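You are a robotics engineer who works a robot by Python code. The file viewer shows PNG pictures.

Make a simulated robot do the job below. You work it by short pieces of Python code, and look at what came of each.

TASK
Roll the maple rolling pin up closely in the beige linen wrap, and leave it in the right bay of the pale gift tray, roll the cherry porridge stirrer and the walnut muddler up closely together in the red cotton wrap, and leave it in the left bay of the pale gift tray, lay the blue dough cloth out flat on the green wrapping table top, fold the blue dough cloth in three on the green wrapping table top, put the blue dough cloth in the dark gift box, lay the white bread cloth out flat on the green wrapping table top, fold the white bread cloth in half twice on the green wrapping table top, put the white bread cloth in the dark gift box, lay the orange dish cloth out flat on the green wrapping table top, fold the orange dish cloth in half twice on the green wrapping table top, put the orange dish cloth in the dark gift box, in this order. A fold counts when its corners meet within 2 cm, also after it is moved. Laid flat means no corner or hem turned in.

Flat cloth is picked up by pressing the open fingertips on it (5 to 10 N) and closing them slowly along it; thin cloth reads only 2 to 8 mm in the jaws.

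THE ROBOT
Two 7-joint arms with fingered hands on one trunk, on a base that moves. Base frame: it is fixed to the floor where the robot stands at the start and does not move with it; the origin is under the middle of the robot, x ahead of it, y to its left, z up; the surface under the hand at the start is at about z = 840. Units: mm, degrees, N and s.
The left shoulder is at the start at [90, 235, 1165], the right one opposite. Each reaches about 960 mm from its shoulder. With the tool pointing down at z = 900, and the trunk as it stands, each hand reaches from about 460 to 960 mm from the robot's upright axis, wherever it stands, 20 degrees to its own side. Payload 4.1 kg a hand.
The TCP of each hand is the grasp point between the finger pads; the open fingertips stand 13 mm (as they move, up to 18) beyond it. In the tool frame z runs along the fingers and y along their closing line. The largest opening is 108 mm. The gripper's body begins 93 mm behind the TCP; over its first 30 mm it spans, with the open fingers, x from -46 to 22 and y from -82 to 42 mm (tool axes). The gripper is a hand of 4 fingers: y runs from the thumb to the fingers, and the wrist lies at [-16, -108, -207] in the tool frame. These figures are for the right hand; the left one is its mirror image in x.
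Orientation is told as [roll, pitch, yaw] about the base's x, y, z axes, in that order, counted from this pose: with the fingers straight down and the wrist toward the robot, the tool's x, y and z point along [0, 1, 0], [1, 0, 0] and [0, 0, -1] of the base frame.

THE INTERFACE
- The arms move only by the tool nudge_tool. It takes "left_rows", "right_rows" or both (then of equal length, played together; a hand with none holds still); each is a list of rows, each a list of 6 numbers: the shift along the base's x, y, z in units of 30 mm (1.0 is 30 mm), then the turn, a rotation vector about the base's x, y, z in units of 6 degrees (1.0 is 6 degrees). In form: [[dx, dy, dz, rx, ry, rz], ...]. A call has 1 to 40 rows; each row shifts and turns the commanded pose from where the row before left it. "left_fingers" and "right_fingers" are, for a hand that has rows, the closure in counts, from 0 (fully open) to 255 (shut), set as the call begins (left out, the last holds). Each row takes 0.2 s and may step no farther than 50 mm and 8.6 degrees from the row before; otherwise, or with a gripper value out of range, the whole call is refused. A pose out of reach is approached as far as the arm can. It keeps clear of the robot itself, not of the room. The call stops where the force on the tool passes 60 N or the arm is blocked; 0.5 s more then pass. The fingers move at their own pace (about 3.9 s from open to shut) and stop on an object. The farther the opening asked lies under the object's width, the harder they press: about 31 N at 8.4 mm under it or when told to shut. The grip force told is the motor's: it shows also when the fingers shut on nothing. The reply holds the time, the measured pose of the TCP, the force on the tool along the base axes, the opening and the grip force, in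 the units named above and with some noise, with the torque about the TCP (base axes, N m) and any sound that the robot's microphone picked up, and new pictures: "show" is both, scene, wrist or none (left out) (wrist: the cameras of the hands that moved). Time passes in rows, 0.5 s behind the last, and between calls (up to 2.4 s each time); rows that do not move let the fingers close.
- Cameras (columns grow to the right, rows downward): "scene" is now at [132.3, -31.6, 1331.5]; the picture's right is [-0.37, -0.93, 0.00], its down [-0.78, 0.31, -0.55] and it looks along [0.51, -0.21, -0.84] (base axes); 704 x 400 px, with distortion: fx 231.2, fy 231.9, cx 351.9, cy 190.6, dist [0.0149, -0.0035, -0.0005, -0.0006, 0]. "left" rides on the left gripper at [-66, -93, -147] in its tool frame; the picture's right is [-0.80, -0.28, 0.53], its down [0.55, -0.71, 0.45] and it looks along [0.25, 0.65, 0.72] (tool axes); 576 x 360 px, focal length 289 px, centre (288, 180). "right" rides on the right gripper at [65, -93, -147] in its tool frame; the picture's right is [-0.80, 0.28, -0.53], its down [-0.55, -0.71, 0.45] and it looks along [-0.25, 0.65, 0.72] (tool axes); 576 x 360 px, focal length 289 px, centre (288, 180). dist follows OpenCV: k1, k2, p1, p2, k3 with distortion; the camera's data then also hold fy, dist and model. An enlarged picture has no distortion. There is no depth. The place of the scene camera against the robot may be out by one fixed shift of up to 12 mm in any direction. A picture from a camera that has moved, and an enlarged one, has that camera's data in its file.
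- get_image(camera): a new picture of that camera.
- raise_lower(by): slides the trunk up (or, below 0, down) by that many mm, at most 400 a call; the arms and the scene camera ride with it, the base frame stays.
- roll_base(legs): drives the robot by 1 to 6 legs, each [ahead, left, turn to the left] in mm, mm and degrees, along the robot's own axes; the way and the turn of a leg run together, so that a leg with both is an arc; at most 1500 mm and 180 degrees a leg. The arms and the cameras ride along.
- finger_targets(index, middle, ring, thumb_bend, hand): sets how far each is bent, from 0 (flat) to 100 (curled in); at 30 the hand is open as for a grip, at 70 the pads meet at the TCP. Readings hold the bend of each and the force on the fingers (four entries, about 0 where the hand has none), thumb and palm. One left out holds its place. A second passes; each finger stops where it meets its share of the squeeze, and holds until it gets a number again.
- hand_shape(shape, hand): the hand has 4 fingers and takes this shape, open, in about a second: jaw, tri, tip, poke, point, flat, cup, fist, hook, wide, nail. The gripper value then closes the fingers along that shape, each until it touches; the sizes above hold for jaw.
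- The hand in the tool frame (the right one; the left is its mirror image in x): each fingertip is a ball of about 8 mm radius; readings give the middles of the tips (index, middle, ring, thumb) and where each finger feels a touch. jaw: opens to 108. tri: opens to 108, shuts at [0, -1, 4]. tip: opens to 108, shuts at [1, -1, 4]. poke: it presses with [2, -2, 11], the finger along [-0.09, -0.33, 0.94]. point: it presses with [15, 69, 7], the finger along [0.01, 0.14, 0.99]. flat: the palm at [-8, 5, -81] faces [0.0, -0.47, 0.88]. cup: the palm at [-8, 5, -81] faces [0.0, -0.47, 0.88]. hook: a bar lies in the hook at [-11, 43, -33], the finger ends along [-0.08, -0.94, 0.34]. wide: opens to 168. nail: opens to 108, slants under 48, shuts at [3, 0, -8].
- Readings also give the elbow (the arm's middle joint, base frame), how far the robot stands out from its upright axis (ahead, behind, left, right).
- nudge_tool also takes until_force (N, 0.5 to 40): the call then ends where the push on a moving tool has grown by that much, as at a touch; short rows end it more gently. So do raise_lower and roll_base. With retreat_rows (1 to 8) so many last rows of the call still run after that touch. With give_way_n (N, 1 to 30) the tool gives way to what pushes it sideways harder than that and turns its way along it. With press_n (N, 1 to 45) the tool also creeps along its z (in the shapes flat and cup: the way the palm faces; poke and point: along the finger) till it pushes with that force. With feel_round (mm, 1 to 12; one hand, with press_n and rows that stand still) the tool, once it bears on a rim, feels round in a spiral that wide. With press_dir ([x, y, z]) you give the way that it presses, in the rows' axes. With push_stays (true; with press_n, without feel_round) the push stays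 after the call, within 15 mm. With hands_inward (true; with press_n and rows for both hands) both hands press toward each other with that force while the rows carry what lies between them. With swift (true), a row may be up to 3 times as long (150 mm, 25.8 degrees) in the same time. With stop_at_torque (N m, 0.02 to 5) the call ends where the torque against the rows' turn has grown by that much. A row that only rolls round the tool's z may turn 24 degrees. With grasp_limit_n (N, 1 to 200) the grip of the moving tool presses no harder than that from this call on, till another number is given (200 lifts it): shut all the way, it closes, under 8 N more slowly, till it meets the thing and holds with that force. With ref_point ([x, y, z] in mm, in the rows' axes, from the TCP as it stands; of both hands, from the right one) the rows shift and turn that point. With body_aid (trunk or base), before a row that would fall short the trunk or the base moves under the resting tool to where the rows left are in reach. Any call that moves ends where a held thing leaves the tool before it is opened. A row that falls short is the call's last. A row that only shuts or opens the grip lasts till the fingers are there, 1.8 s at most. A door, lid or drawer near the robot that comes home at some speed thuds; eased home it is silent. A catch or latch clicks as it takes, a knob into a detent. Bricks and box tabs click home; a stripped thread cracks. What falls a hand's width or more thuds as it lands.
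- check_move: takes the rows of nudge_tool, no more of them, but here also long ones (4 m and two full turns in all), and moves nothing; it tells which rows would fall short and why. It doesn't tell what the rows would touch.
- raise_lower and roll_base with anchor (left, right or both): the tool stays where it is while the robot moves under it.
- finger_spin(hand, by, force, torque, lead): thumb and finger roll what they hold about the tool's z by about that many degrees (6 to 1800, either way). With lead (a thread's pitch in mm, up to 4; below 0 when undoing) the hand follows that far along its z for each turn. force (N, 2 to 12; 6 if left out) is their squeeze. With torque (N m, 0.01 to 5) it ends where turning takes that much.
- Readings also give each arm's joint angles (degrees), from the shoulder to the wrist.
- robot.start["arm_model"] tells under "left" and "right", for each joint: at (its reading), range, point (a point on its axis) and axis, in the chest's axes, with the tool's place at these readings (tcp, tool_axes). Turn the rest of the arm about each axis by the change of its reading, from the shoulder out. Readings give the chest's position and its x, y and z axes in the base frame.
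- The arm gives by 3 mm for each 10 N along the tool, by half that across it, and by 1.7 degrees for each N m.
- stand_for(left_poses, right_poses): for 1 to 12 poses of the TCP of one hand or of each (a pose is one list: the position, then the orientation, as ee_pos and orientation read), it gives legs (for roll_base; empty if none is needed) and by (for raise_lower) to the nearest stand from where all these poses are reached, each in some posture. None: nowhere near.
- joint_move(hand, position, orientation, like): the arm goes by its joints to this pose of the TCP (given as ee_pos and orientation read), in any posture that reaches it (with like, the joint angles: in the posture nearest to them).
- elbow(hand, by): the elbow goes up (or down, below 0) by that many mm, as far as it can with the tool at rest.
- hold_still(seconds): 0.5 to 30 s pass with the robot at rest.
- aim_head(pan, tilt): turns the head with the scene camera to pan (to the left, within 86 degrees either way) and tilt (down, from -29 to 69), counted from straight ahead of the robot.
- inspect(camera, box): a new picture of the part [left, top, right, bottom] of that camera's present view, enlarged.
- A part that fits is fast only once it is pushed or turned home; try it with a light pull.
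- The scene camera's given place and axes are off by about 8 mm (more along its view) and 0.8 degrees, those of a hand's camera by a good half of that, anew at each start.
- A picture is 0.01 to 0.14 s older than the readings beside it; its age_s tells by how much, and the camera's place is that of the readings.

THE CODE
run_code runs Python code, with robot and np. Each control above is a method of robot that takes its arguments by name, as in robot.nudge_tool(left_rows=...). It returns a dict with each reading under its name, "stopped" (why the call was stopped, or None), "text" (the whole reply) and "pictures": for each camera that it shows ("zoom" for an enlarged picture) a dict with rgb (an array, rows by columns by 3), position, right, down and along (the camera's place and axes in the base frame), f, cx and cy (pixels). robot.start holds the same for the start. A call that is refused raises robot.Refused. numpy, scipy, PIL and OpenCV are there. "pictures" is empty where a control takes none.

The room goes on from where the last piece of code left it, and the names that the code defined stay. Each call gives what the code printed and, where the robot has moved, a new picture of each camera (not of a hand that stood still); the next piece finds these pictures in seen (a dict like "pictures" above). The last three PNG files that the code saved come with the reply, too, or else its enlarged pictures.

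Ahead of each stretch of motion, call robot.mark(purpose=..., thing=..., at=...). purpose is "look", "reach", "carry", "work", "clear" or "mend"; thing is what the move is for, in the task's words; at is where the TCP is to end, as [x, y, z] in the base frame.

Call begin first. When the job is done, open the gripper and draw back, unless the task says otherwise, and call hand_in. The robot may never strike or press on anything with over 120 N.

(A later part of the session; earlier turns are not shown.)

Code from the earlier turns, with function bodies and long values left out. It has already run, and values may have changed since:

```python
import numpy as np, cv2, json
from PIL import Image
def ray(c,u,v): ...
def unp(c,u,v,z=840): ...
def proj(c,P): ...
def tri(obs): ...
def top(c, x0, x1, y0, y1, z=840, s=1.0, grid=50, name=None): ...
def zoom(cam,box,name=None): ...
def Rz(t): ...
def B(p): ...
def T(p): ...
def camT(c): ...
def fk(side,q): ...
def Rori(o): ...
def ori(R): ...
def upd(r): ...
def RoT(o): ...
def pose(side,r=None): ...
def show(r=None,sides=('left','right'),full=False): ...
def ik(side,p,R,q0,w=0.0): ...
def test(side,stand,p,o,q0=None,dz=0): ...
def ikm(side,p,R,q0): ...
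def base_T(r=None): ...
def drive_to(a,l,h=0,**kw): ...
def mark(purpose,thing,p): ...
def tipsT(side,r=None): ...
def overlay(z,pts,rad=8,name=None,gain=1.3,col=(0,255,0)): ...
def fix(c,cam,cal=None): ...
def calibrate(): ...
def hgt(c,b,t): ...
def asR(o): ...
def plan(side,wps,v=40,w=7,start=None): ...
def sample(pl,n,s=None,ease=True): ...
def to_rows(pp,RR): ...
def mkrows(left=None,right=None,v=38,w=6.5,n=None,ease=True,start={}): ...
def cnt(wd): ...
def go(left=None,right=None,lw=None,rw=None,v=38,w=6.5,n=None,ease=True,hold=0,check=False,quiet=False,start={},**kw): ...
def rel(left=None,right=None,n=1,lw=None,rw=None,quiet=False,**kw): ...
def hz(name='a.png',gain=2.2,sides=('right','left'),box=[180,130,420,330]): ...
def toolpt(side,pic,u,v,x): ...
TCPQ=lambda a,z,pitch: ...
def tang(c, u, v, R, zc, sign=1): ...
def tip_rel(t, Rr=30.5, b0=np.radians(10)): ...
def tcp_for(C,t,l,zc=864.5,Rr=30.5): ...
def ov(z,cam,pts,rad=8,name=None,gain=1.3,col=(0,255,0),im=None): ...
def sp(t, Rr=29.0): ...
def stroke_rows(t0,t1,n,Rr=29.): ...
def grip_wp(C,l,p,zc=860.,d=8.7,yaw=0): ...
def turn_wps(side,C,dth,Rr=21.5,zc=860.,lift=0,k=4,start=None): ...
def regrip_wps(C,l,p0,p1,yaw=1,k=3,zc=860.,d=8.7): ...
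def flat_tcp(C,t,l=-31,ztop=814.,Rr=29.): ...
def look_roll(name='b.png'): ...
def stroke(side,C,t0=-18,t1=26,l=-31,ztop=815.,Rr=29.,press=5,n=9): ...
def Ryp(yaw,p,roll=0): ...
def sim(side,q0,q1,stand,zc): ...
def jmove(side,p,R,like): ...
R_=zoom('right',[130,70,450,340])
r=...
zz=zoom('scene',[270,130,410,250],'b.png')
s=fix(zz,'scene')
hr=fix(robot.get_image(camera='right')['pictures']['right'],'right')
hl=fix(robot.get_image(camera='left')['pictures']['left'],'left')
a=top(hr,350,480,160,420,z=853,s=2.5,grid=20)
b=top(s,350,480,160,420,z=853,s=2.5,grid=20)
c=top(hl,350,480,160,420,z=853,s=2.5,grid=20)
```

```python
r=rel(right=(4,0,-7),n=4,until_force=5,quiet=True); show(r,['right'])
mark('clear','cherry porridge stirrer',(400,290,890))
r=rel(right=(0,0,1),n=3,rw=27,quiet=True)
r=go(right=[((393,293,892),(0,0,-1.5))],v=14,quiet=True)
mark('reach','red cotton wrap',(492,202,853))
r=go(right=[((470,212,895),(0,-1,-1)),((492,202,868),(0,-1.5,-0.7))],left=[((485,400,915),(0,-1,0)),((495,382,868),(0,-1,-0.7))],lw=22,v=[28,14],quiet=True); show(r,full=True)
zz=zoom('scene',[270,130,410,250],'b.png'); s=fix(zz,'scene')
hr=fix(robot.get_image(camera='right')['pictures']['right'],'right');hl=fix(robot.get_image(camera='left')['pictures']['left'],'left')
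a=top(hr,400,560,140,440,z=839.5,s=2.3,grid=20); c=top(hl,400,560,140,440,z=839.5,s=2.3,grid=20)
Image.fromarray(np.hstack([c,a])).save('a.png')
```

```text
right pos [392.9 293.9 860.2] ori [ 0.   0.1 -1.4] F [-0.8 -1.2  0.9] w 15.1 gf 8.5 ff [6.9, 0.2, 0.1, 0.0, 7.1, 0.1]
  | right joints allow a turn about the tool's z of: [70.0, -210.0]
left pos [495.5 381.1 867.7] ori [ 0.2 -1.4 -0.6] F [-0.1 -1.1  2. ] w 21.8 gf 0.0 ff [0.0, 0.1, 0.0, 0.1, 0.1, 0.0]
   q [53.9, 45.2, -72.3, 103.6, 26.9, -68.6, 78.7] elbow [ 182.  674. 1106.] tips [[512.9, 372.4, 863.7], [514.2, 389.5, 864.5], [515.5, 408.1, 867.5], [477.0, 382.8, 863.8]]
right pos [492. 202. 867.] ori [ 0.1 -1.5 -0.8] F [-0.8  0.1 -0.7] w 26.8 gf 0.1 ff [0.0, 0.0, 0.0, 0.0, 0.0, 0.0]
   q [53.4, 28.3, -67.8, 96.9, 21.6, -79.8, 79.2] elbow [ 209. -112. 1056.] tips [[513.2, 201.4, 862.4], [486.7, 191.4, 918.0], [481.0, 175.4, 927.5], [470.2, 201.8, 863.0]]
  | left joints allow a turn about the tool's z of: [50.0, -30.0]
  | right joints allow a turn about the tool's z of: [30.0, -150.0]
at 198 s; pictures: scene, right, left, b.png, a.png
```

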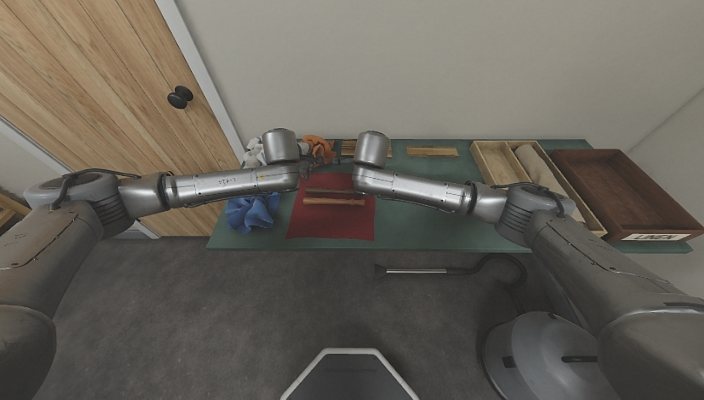

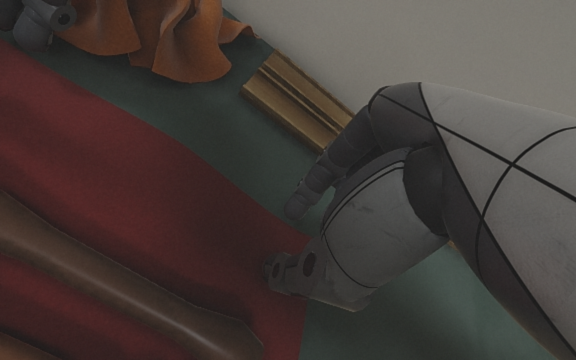

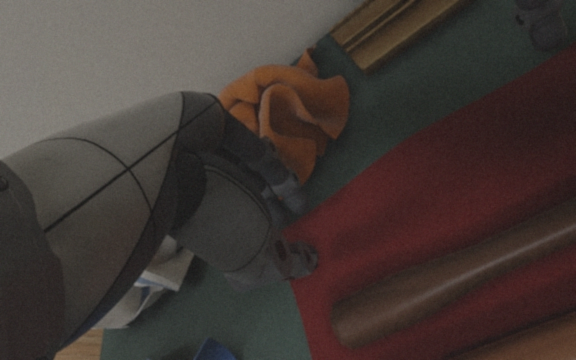

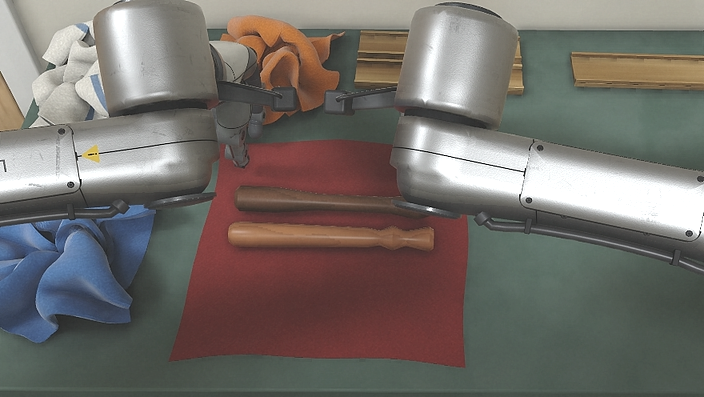

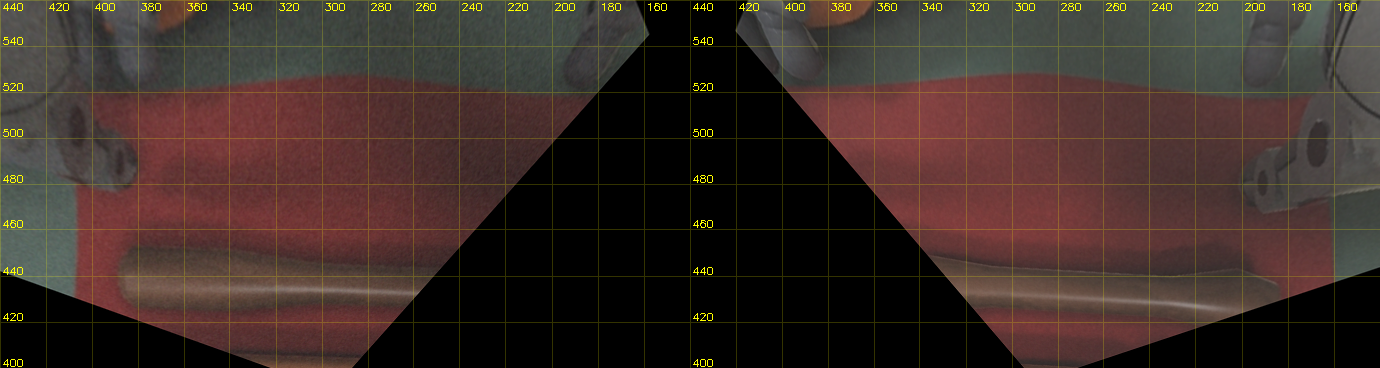

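```python
def pinch(left=None,right=None,press=7,lim=20,n=5):
    z={s:(0,0,0) for s,x in (('left',left),('right',right)) if x}
    r=rel(**z,n=4,press_n=press,quiet=True); show(r,list(z))
    r=rel(**z,n=n,lw=0,rw=0,press_n=press,grasp_limit_n=lim,quiet=True); show(r,list(z),full=True); return r
r=go(left=[((492,382,854),(0,-0.5,-0.7))],right=[((488,202,854),(0,-1,-0.7))],v=9,quiet=True)
mark('work','red cotton wrap',(400,202,885))
r=pinch(True,True)
hz('a.png')
r=go(left=[((488,382,876),(0,-6,-0.7))],right=[((484,202,876),(0,-6,-0.7))],v=8,quiet=True); show(r)
hz('b.png'); zz=zoom('scene',[270,130,410,250],'c.png'); s=fix(zz,'scene')
```

```text
left pos [491.3 381.7 853.2] ori [ 0.1 -0.2 -0.6] F [-1.6 -0.4  6.1] w 23.4 gf 0.1 ff [0.0, 0.0, 0.1, 0.1, 1.2, 0.1]
right pos [487.6 201.8 853.5] ori [ 0.2 -0.9 -0.7] F [-0.7 -0.7  7.6] w 28.3 gf 0.0 ff [0.0, 0.0, 0.0, 0.0, 0.7, 0.1]
  | left joints allow a turn about the tool's z of: [50.0, -30.0]
  | right joints allow a turn about the tool's z of: [30.0, -140.0]
left pos [491.6 381.1 853.6] ori [ 0.  -0.3 -0.6] F [-2.3 -0.3  6.8] w 0.0 gf 20.3 ff [0.1, 0.1, 0.0, 0.1, 0.4, 0.0]
   q [53.6, 44.8, -73.5, 102.4, 27.2, -67.3, 78.9] elbow [ 182.  673. 1102.] tips [[496.9, 378.0, 849.8], [493.7, 390.7, 848.1], [491.3, 409.7, 853.8], [484.2, 380.2, 848.7]]
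right pos [487.7 201.6 853.6] ori [ 0.2 -0.9 -0.8] F [-0.4 -0.   4.3] w 0.0 gf 19.9 ff [0.0, 0.0, 0.1, 0.0, 0.0, 0.0]
   q [52.4, 27.9, -68.2, 95.9, 21.0, -78.9, 79.2] elbow [ 205. -110. 1049.] tips [[491.7, 203.1, 849.8], [484.7, 191.1, 916.9], [482.3, 173.7, 924.5], [482.4, 202.8, 849.1]]
  | left joints allow a turn about the tool's z of: [50.0, -30.0]
  | right joints allow a turn about the tool's z of: [30.0, -140.0]
left pos [488.4 383.  872.5] ori [ 0.1 -6.2 -0.9] F [-0.2 -0.1  0.2] w 0.0 gf 19.9 ff [0.0, 0.0, 0.0, 0.1, 0.1, 0.1]
right pos [484.6 202.4 873.1] ori [-0.2 -6.3 -0.5] F [-1.1 -1.  -0.4] w 0.0 gf 2.9 ff [0.0, 0.1, 0.0, 0.0, 0.0, 0.0]
  | left joints allow a turn about the tool's z of: [60.0, -30.0]
  | right joints allow a turn about the tool's z of: [30.0, -70.0]
at 210 s; pictures: scene, right, left, a.png, b.png, c.png
```

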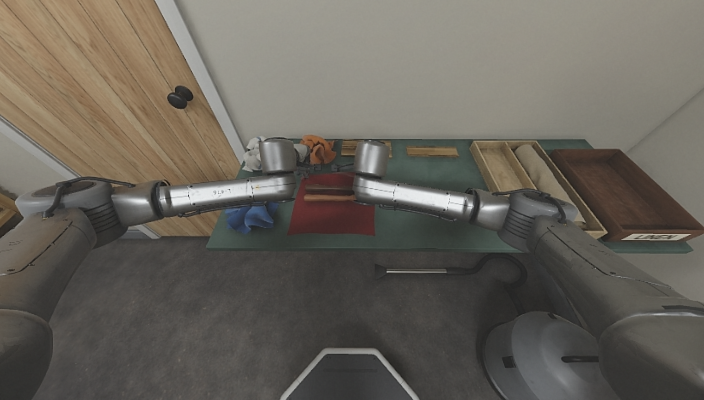

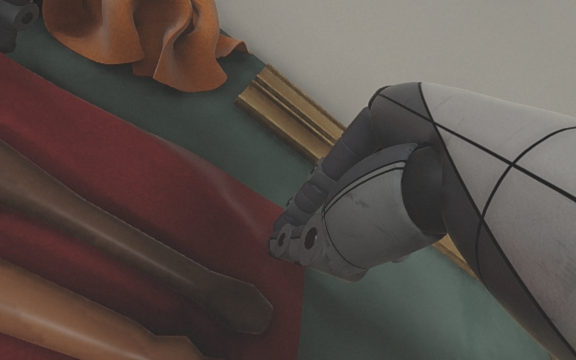

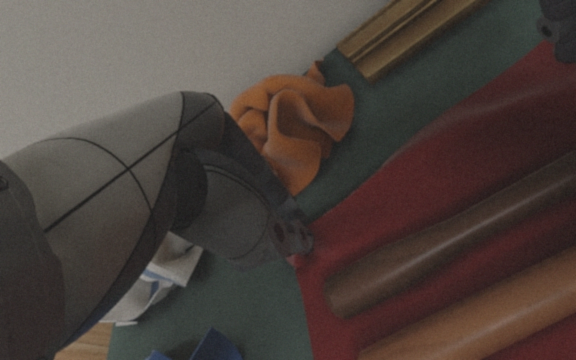

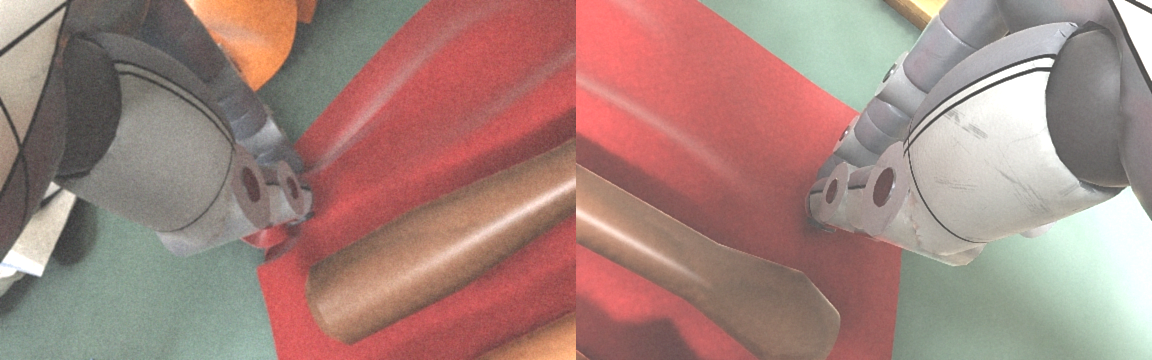

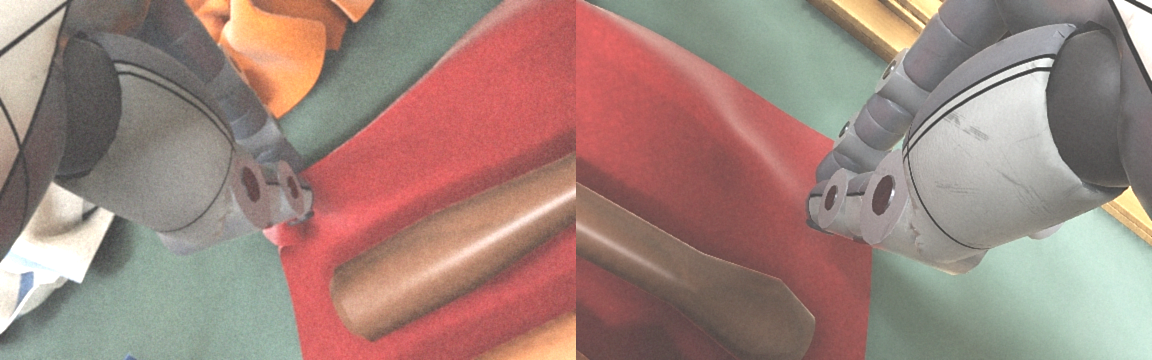

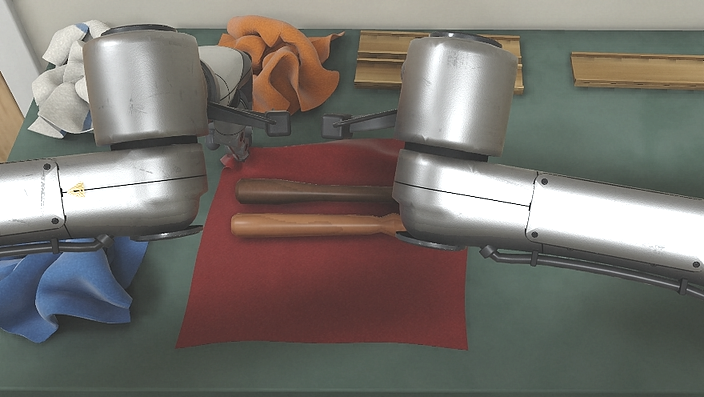

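```python
mark('mend','red cotton wrap',(490,202,853))
r=go(right=[((486,202,897),(0,-1,-0.7))],v=14,quiet=True)
r=upd(robot.hand_shape(shape='jaw',hand='right'))
r=rel(right=(0,0,-4),n=9,rw=22,quiet=True)
r=go(right=[((490,202,868),(0,-0.5,-0.7))],n=6,quiet=True); show(r,['right'],full=True)
hr=fix(robot.get_image(camera='right')['pictures']['right'],'right');hl=fix(robot.get_image(camera='left')['pictures']['left'],'left')
a=top(hr,400,560,140,440,z=839.5,s=2.3,grid=20); c=top(hl,400,560,140,440,z=839.5,s=2.3,grid=20)
Image.fromarray(np.hstack([c,a])).save('a.png')
```

```text
right pos [489.1 203.  867.8] ori [-0.  -0.4 -0.8] F [ 0.1 -0.8  0.5] w 23.4 gf 0.1 ff [0.0, 0.1, 0.0, 0.0, 0.0, 0.0]
   q [53.4, 28.0, -67.1, 97.0, 22.7, -80.8, 78.5] elbow [ 210. -109. 1056.] tips [[507.1, 211.3, 864.2], [508.5, 192.8, 863.5], [508.9, 175.9, 868.1], [470.1, 202.3, 864.7]]
  | right joints allow a turn about the tool's z of: [30.0, -140.0]
at 217 s; pictures: scene, right, a.png
```

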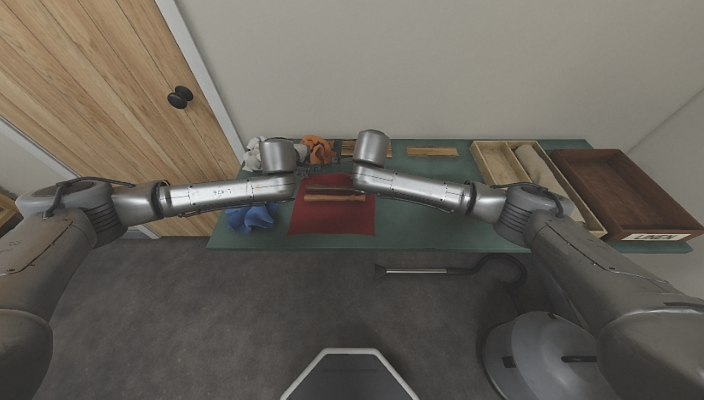

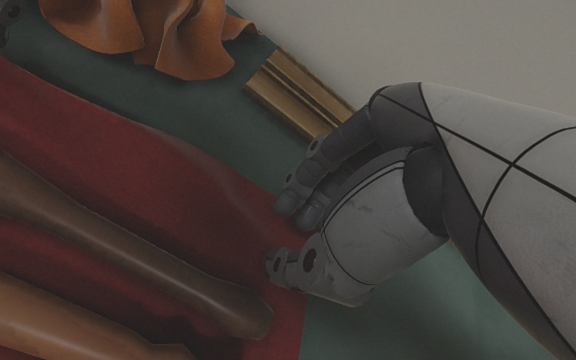

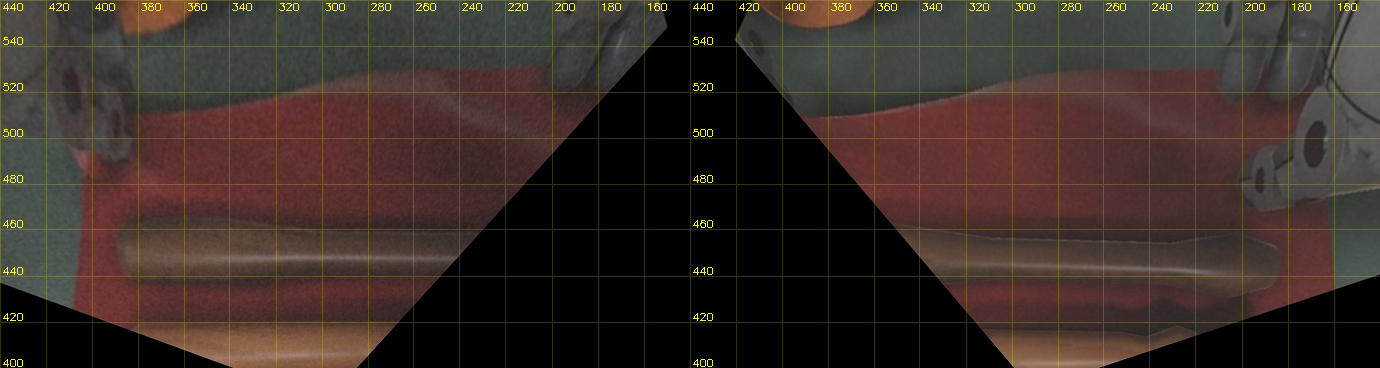

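```python
r=go(right=[((501,202,854),(0,-0.3,-0.7))],v=9,quiet=True)
r=rel(right=(0,0,0),n=3,press_n=7,quiet=True); show(r,['right'])
rows=[[*map(float,B([-2.5,0,0])/30),0,0,0]]*4+[[0.]*6]*3
r=upd(robot.nudge_tool(right_rows=rows,right_fingers=255,press_n=7,grasp_limit_n=20)); show(r,['right'],full=True)
r=go(right=[((486,202,876),(0,-6,-0.7))],v=8,quiet=True); show(r)
hz('b.png'); zz=zoom('scene',[270,130,410,250],'c.png'); s=fix(zz,'scene')
```

```text
right pos [501.3 201.1 853.5] ori [ 0.1 -0.4 -0.8] F [-1.6 -1.4  8.6] w 20.8 gf 0.0 ff [0.0, 0.0, 0.0, 0.0, 3.3, 0.0]
  | right joints allow a turn about the tool's z of: [30.0, -130.0]
right pos [491.7 202.1 853. ] ori [ 0.  -0.4 -0.7] F [-0.7 -1.3  5.2] w 0.0 gf 19.9 ff [0.0, 0.0, 0.0, 0.0, 0.0, 0.0]
   q [52.4, 27.3, -67.4, 94.8, 21.6, -78.9, 78.0] elbow [ 205. -107. 1049.] tips [[495.1, 212.1, 847.7], [489.2, 192.7, 851.5], [491.4, 176.0, 852.5], [489.2, 205.1, 849.6]]
  | right joints allow a turn about the tool's z of: [30.0, -140.0]
left pos [488.3 382.9 872.6] ori [ 0.1 -6.2 -0.9] F [-0.2  0.5  0.6] w 0.0 gf 20.1 ff [0.0, 0.0, 0.0, 0.0, 0.1, 0.1]
right pos [485.8 200.7 873.2] ori [ 0.1 -5.9 -0.7] F [-0.7 -0.6  0. ] w 0.0 gf 20.4 ff [0.0, 0.1, 0.0, 0.1, 0.0, 0.0]
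  | right joints allow a turn about the tool's z of: [30.0, -230.0]
at 225 s; pictures: scene, right, b.png, c.png
```

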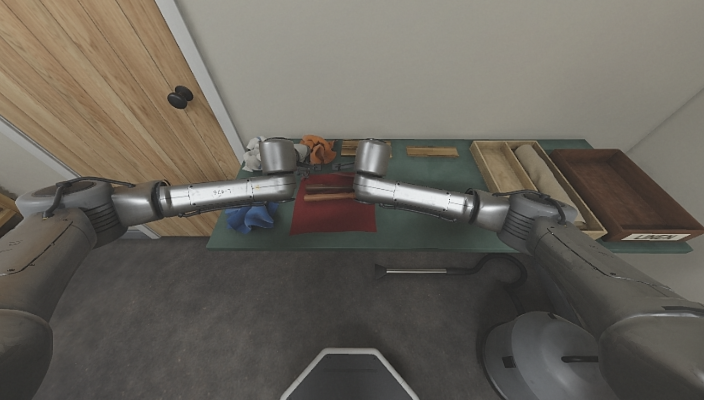

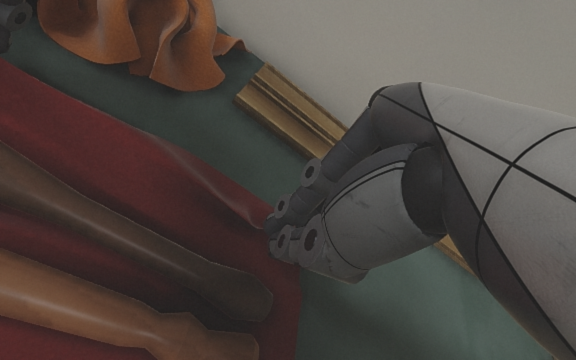

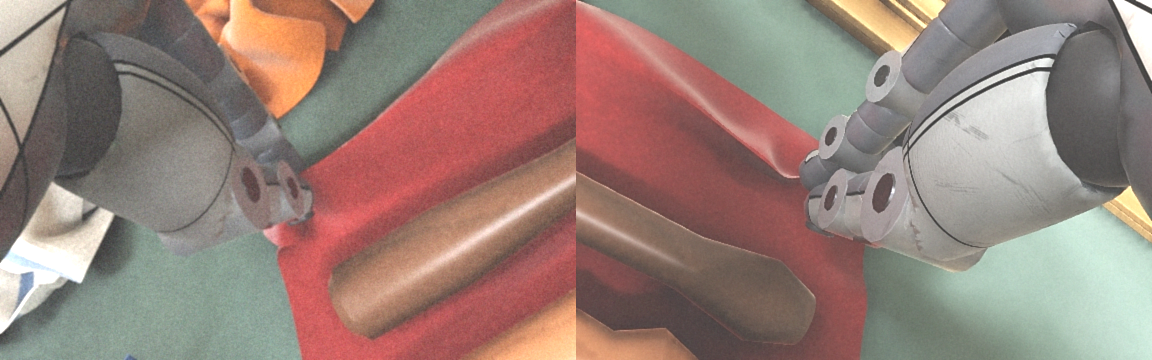

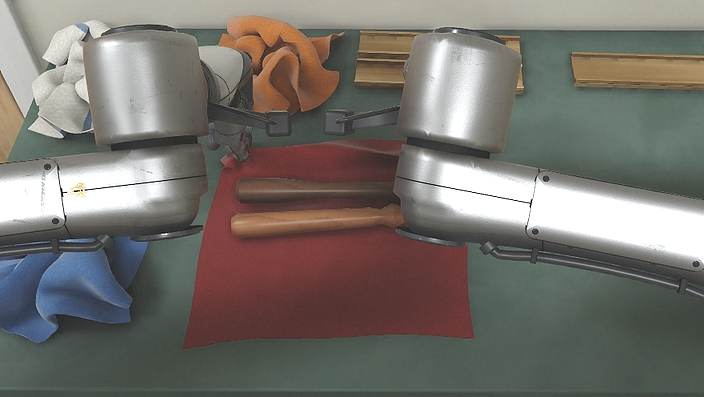

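```python
hr=fix(robot.get_image(camera='right')['pictures']['right'],'right');hl=fix(robot.get_image(camera='left')['pictures']['left'],'left')
a=top(hr,380,540,140,440,z=852,s=2.3,grid=20); c=top(hl,380,540,140,440,z=852,s=2.3,grid=20); b=top(s,380,540,140,440,z=852,s=2.3,grid=20)
Image.fromarray(np.vstack([np.hstack([c,a]),np.hstack([b,b*0])])).save('a.png')
print([unp(s,*uv,839).round() for uv in [(184,347),(330,336),(474,339)]])
```

```text
[array([280., 409., 839.]), array([292., 284., 839.]), array([291., 160., 839.])]
at 225 s; pictures: a.png
```

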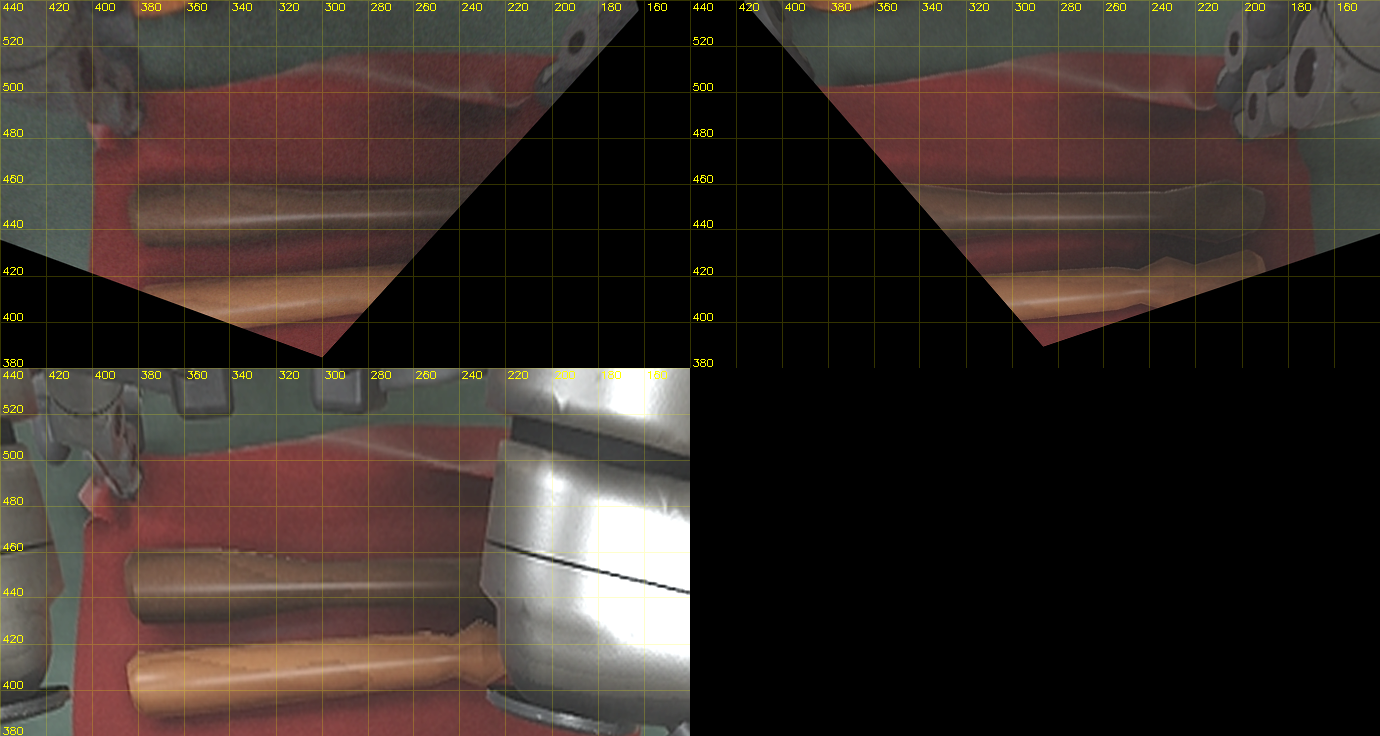

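```python
def wpQ(a,l,z,p,yaw=0,q=(0,-8,12)):
    R=Ryp(yaw,p); return (np.array([a,l,z],float)-R@np.array(q,float),R)
path=[(473,873,-14),(455,880,-26),(432,879,-38),(410,872,-48)]
wl=[wpQ(a-1,382,z,p,-0.5) for a,z,p in path]; wr=[wpQ(a+2,202,z,p,-0.5) for a,z,p in path]
mark('work','red cotton wrap',wr[-1][0])
c=go(left=wl,right=wr,v=9,w=4,check=True)
if 'every row' in c['text']:
    r=go(left=wl,right=wr,v=9,w=4,quiet=True); show(r,full=True)
    hz('b.png',box=[0,0,576,360],gain=2); zz=zoom('scene',[270,130,410,250],'c.png'); s=fix(zz,'scene')
```

```text
check 13 every row is in reach
left fingertips at the last pose, as now bent (base frame): [[517.0, 214.0, 887.0], [520.0, 226.0, 884.0], [522.0, 245.0, 886.0], [510.0, 219.0, 877.0]]
right fingertips at the last pose, as now bent (base frame): [[460.0, 56.0, 885.0], [454.0, 38.0, 886.0], [446.0, 23.0, 889.0], [451.0, 51.0, 878.0]]
left pos [404.8 381.7 885.4] ori [ -0.3 -47.8  -0.2] F [0.3 0.2 2. ] w 0.0 gf 20.1 ff [0.0, 0.0, 0.0, 0.0, 0.0, 0.0]
   q [29.9, 45.8, -76.5, 110.1, -49.9, -72.9, 106.5] elbow [  66.  709. 1004.] tips [[412.5, 378.5, 887.0], [410.8, 391.3, 884.0], [404.4, 410.4, 885.0], [403.0, 380.0, 877.4]]
right pos [408.6 202.2 886. ] ori [ -0.3 -47.9  -0.6] F [ 0.7 -2.2 -1.9] w 0.0 gf 2.7 ff [0.0, 0.1, 0.1, 0.0, 0.0, 0.1]
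   q [38.7, 29.3, -84.1, 103.1, -44.8, -86.2, 102.3] elbow [ 132. -140.  979.] tips [[413.1, 211.5, 884.6], [412.4, 191.7, 884.2], [410.9, 174.5, 888.1], [404.6, 202.4, 878.9]]
  | left joints allow a turn about the tool's z of: [290.0, -40.0]
  | right joints allow a turn about the tool's z of: [40.0, -150.0]
at 228 s; pictures: scene, right, left, b.png, c.png
```

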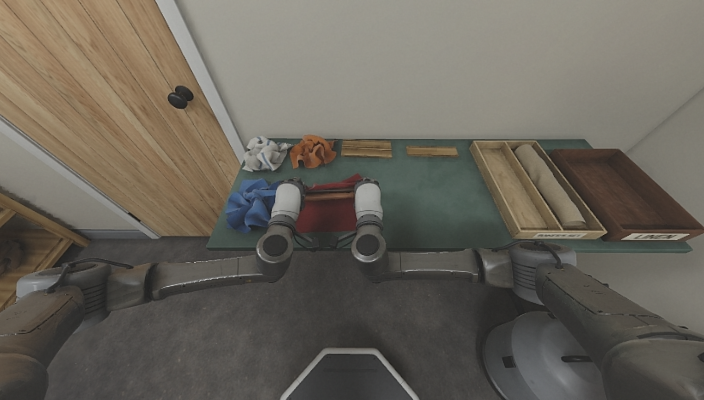

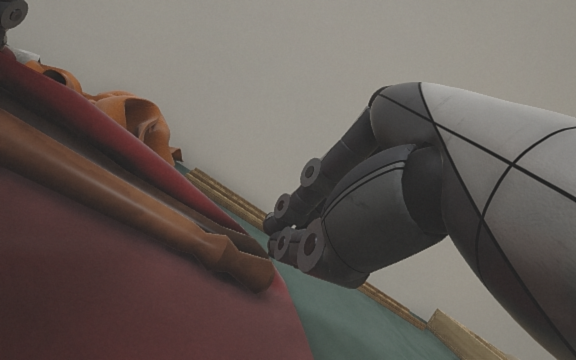

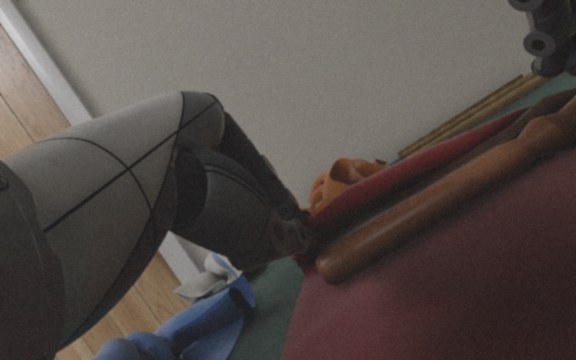

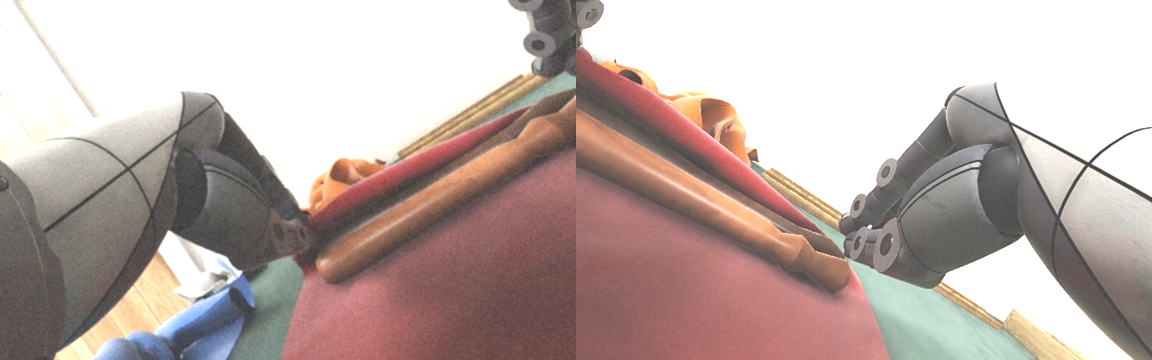

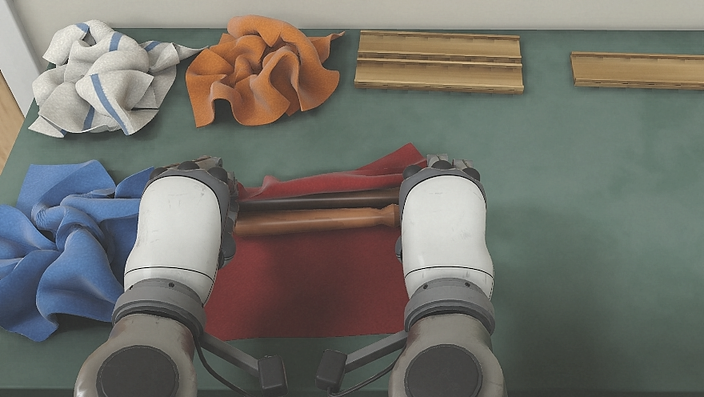

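```python
mark('mend','red cotton wrap',(495,205,890))
r=go(right=[((440,200,905),(0,-28,0)),((490,200,905),(0,-3,0))],rw=34,quiet=True); show(r,full=True)
hr=fix(robot.get_image(camera='right')['pictures']['right'],'right')
zz=zoom('scene',[290,155,390,215],'c.png'); s=fix(zz,'scene')
R_=zoom('right',[0,60,400,360]); ov(R_,'right',[],name='b.png',gain=2.3)
a=top(hr,380,560,140,440,z=845,s=2.3,grid=20,name='a.png')
```

```text
left pos [404.9 382.4 885.9] ori [ -0.4 -47.7  -0.2] F [-1.4 -0.2  2.3] w 0.0 gf 20.5 ff [0.1, 0.1, 0.0, 0.0, 0.0, 0.1]
   q [29.8, 45.9, -76.5, 110.3, -49.8, -72.9, 106.4] elbow [  66.  709. 1004.] tips [[412.6, 379.2, 887.5], [410.9, 392.0, 884.5], [404.5, 411.0, 885.5], [403.1, 380.7, 877.9]]
right pos [489.5 200.4 905.9] ori [ 0.1 -3.3  0.2] F [ 0.1 -1.  -0.1] w 34.1 gf 0.0 ff [0.0, 0.0, 0.0, 0.1, 0.1, 0.1]
   q [54.1, 29.6, -64.8, 101.5, 21.8, -83.4, 77.3] elbow [ 212. -118. 1064.] tips [[514.5, 209.8, 902.3], [515.2, 190.7, 903.2], [514.1, 173.0, 907.5], [463.9, 198.1, 900.9]]
  | right joints allow a turn about the tool's z of: [100.0, -160.0]
at 230 s; pictures: scene, right, c.png, b.png, a.png
```

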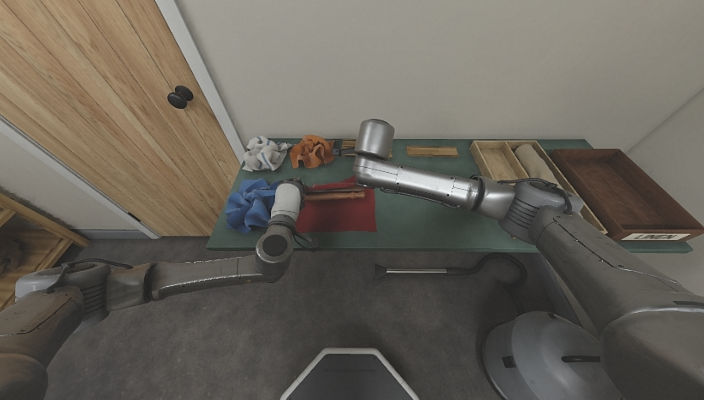

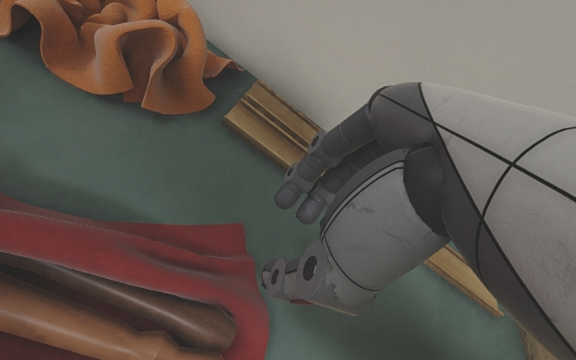

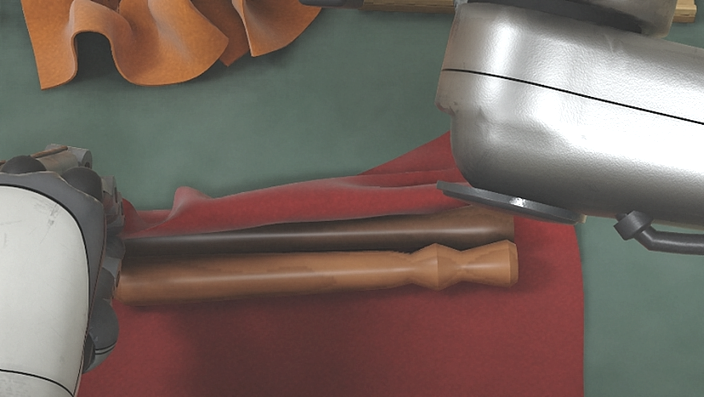

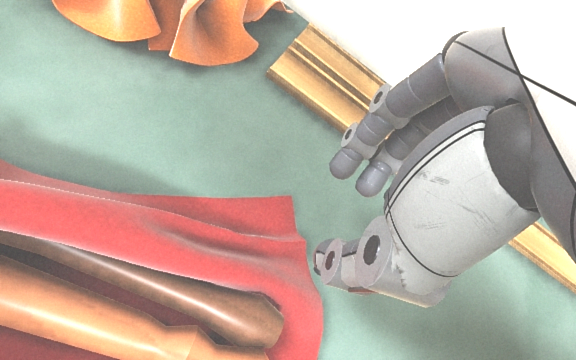

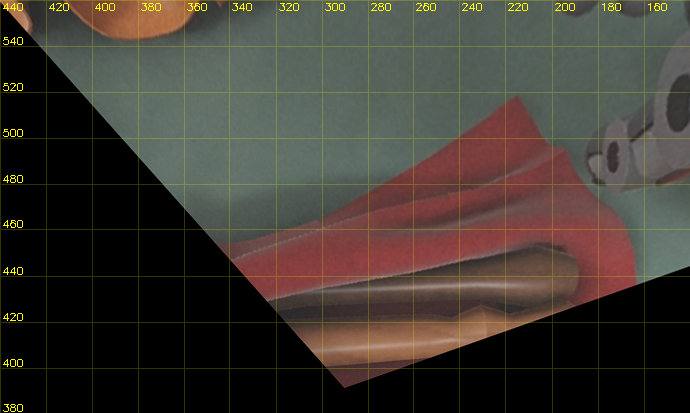

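```python
r=go(right=[((481,220,872),(0,-0.5,30)),((481,220.5,854.5),(0,-0.5,32))],v=[14,8],rw=32,quiet=True); show(r,['right'],full=True)
r=pinch(right=True,press=8,lim=25,n=7)
r=go(right=[((478,219,874),(0,-6,28))],v=8,quiet=True); show(r,['right'],full=True)
R_=zoom('right',[0,60,400,360]); ov(R_,'right',[],name='b.png',gain=2.3)
```

```text
right pos [481.4 220.1 853.6] ori [-0.1 -0.3 31.7] F [ 0.1  1.3 -0.1] w 32.5 gf 0.1 ff [0.0, 0.1, 0.0, 0.0, 0.2, 0.0]
   q [54.8, 33.3, -70.0, 97.1, 34.6, -58.0, 49.6] elbow [ 210. -139. 1076.] tips [[497.1, 240.6, 848.7], [507.0, 224.2, 850.0], [516.3, 209.5, 854.4], [460.8, 205.0, 850.2]]
  | right joints allow a turn about the tool's z of: [150.0, -110.0]
right pos [482.  221.1 851.5] ori [-0.1 -0.5 31.7] F [ 0.5 -0.4  6.9] w 29.9 gf 3.8 ff [0.1, 0.0, 0.1, 0.0, 0.0, 0.1]
  | right joints allow a turn about the tool's z of: [100.0, -110.0]
right pos [481.3 220.6 851.9] ori [ 0.  -0.6 31.7] F [-1.4 -3.1  8.6] w 7.0 gf 25.0 ff [0.4, 0.1, 0.0, 0.1, 0.1, 0.0]
   q [54.4, 33.1, -69.9, 96.8, 34.1, -57.6, 49.6] elbow [ 209. -138. 1073.] tips [[486.7, 232.8, 848.9], [491.1, 214.9, 850.9], [500.1, 200.7, 852.0], [479.5, 222.4, 852.7]]
  | right joints allow a turn about the tool's z of: [100.0, -110.0]
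right pos [477.9 218.7 869.8] ori [ 0.  -5.7 28. ] F [-0.5 -1.   0.6] w 2.1 gf 24.9 ff [0.0, 0.0, 0.0, 0.0, 0.0, 0.0]
   q [51.3, 34.1, -67.7, 101.4, 25.5, -59.5, 55.6] elbow [ 196. -151. 1060.] tips [[482.4, 231.2, 866.6], [488.2, 211.8, 866.8], [493.6, 197.0, 869.9], [475.9, 221.9, 869.9]]
  | right joints allow a turn about the tool's z of: [90.0, -200.0]
at 238 s; pictures: scene, right, b.png
```

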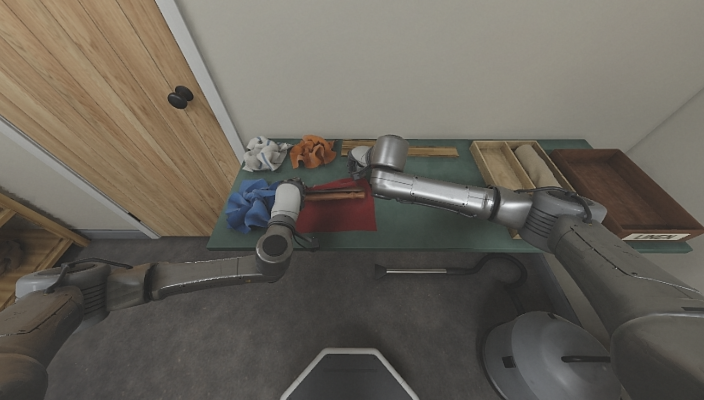

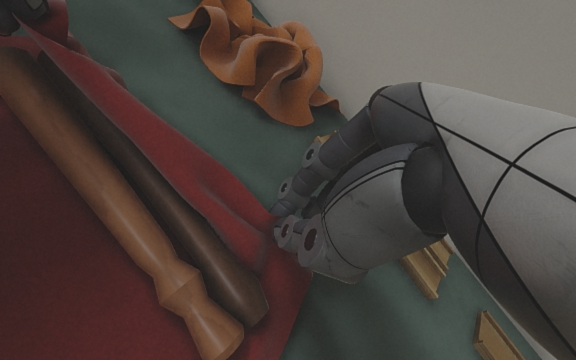

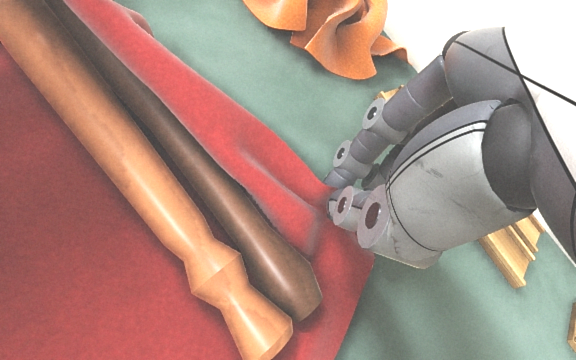

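```python
mark('work','red cotton wrap',(412,205,886))
wr=[wpQ(462,215,878,-18,20),wpQ(438,209,880,-34,9),wpQ(415,205,873,-48,0)]
r=go(right=wr,v=9,w=4.5,quiet=True); show(r,full=True)
hz('b.png',box=[0,0,576,360],gain=2); zz=zoom('scene',[285,160,390,220],'c.png'); s=fix(zz,'scene')
```

```text
left pos [404.9 382.5 885.8] ori [ -0.3 -47.7  -0.2] F [-0.9  0.3  1.1] w 0.0 gf 20.0 ff [0.0, 0.0, 0.0, 0.0, 0.1, 0.0]
   q [29.9, 45.9, -76.5, 110.1, -49.7, -72.8, 106.5] elbow [  66.  709. 1004.] tips [[412.7, 379.2, 887.4], [411.0, 392.0, 884.4], [404.6, 411.1, 885.4], [403.2, 380.7, 877.8]]
right pos [410.9 205.4 886.7] ori [ -0.4 -48.    0.4] F [ 0.4 -1.4 -2.1] w 2.3 gf 25.2 ff [0.0, 0.0, 0.0, 0.0, 0.0, 0.0]
   q [25.7, 24.0, -67.9, 101.2, -53.6, -72.9, 91.1] elbow [  65. -123.  924.] tips [[423.2, 208.1, 893.4], [415.4, 193.9, 887.3], [412.9, 178.5, 888.9], [410.7, 209.2, 886.6]]
  | right joints allow a turn about the tool's z of: [30.0, -160.0]
at 241 s; pictures: scene, right, b.png, c.png
```

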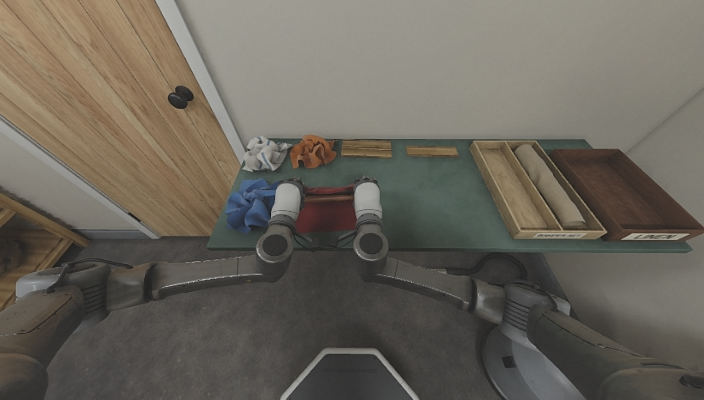

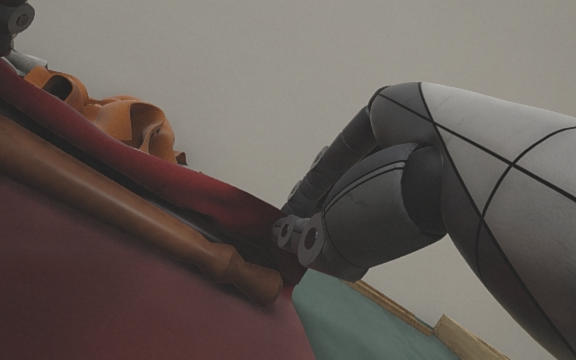

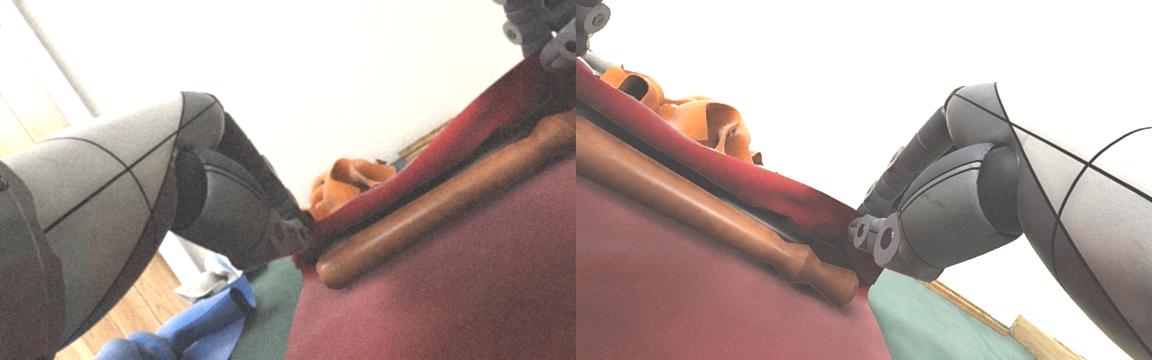

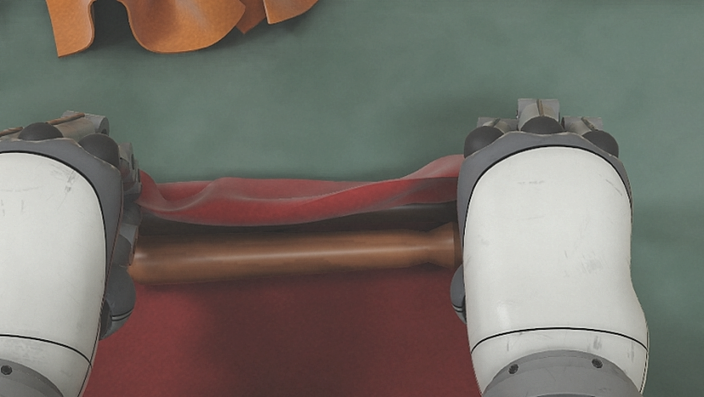

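```python
hr=fix(robot.get_image(camera='right')['pictures']['right'],'right');hl=fix(robot.get_image(camera='left')['pictures']['left'],'left')
print('stirrer',[unp(s,*uv,850.5).round() for uv in [(150,260),(300,254),(440,244)]])
print('L end',unp(hl,328,272,850.5).round(),'R end',unp(hr,275,289,850.5).round())
print('fold',[unp(s,*uv,868).round() for uv in [(160,217),(300,222),(450,202)]],'far sil',[unp(s,*uv,862).round() for uv in [(170,185),(300,180),(390,179)]])
zz=zoom('scene',[280,200,400,245],'c.png'); s2=fix(zz,'scene')
R_=zoom('right',[0,40,330,330]); ov(R_,'right',[],name='b.png',gain=2.6)
```

```text
stirrer [array([397., 372., 850.]), array([402., 302., 850.]), array([408., 236., 850.])]
L end [404. 377. 850.] R end [413. 191. 850.]
fold [array([409., 367., 868.]), array([407., 301., 868.]), array([420., 231., 868.])] far sil [array([434., 366., 862.]), array([438., 304., 862.]), array([439., 260., 862.])]
at 241 s; pictures: c.png, b.png
```

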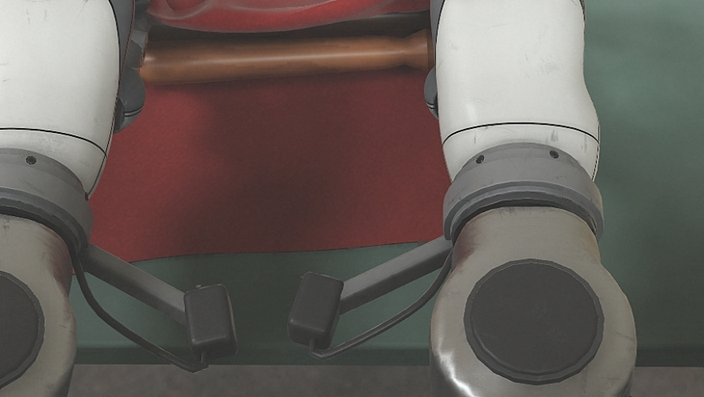

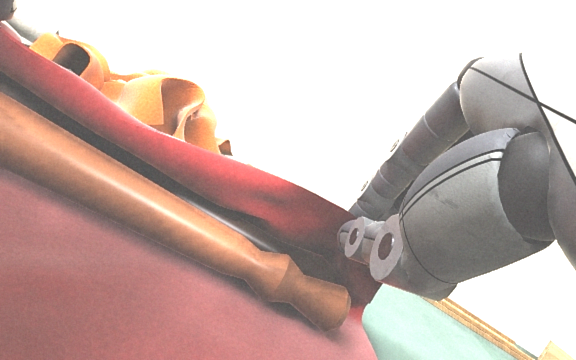

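```python
mark('work','red cotton wrap',(378,203,880))
r=go(left=[((388,383,885),Ryp(0,-49)),((372,384,879),Ryp(0,-50))],right=[((394,204,886),Ryp(0,-49)),((380,203,879),Ryp(0,-50))],v=7,quiet=True); show(r)
hz('b.png',box=[0,0,576,360],gain=2); zz=zoom('scene',[285,165,390,225],'c.png'); s=fix(zz,'scene')
print('stirrer',[unp(s,*uv,850.5).round() for uv in [(150,260),(300,254),(440,244)]])
```

```text
left pos [372.1 384.  879.6] ori [  0.2 -50.   -0.6] F [-1.3  0.1  1.5] w 0.0 gf 19.7 ff [0.1, 0.1, 0.1, 0.0, 0.1, 0.1]
right pos [381.  202.4 879.8] ori [  0.1 -49.8  -0.3] F [ 0.6 -1.8 -2. ] w 2.3 gf 24.6 ff [0.1, 0.1, 0.0, 0.0, 0.0, 0.0]
  | left joints allow a turn about the tool's z of: [140.0, -40.0]
  | right joints allow a turn about the tool's z of: [40.0, -190.0]
stirrer [array([379., 370., 850.]), array([383., 301., 850.]), array([389., 236., 850.])]
at 243 s; pictures: scene, right, left, b.png, c.png
```

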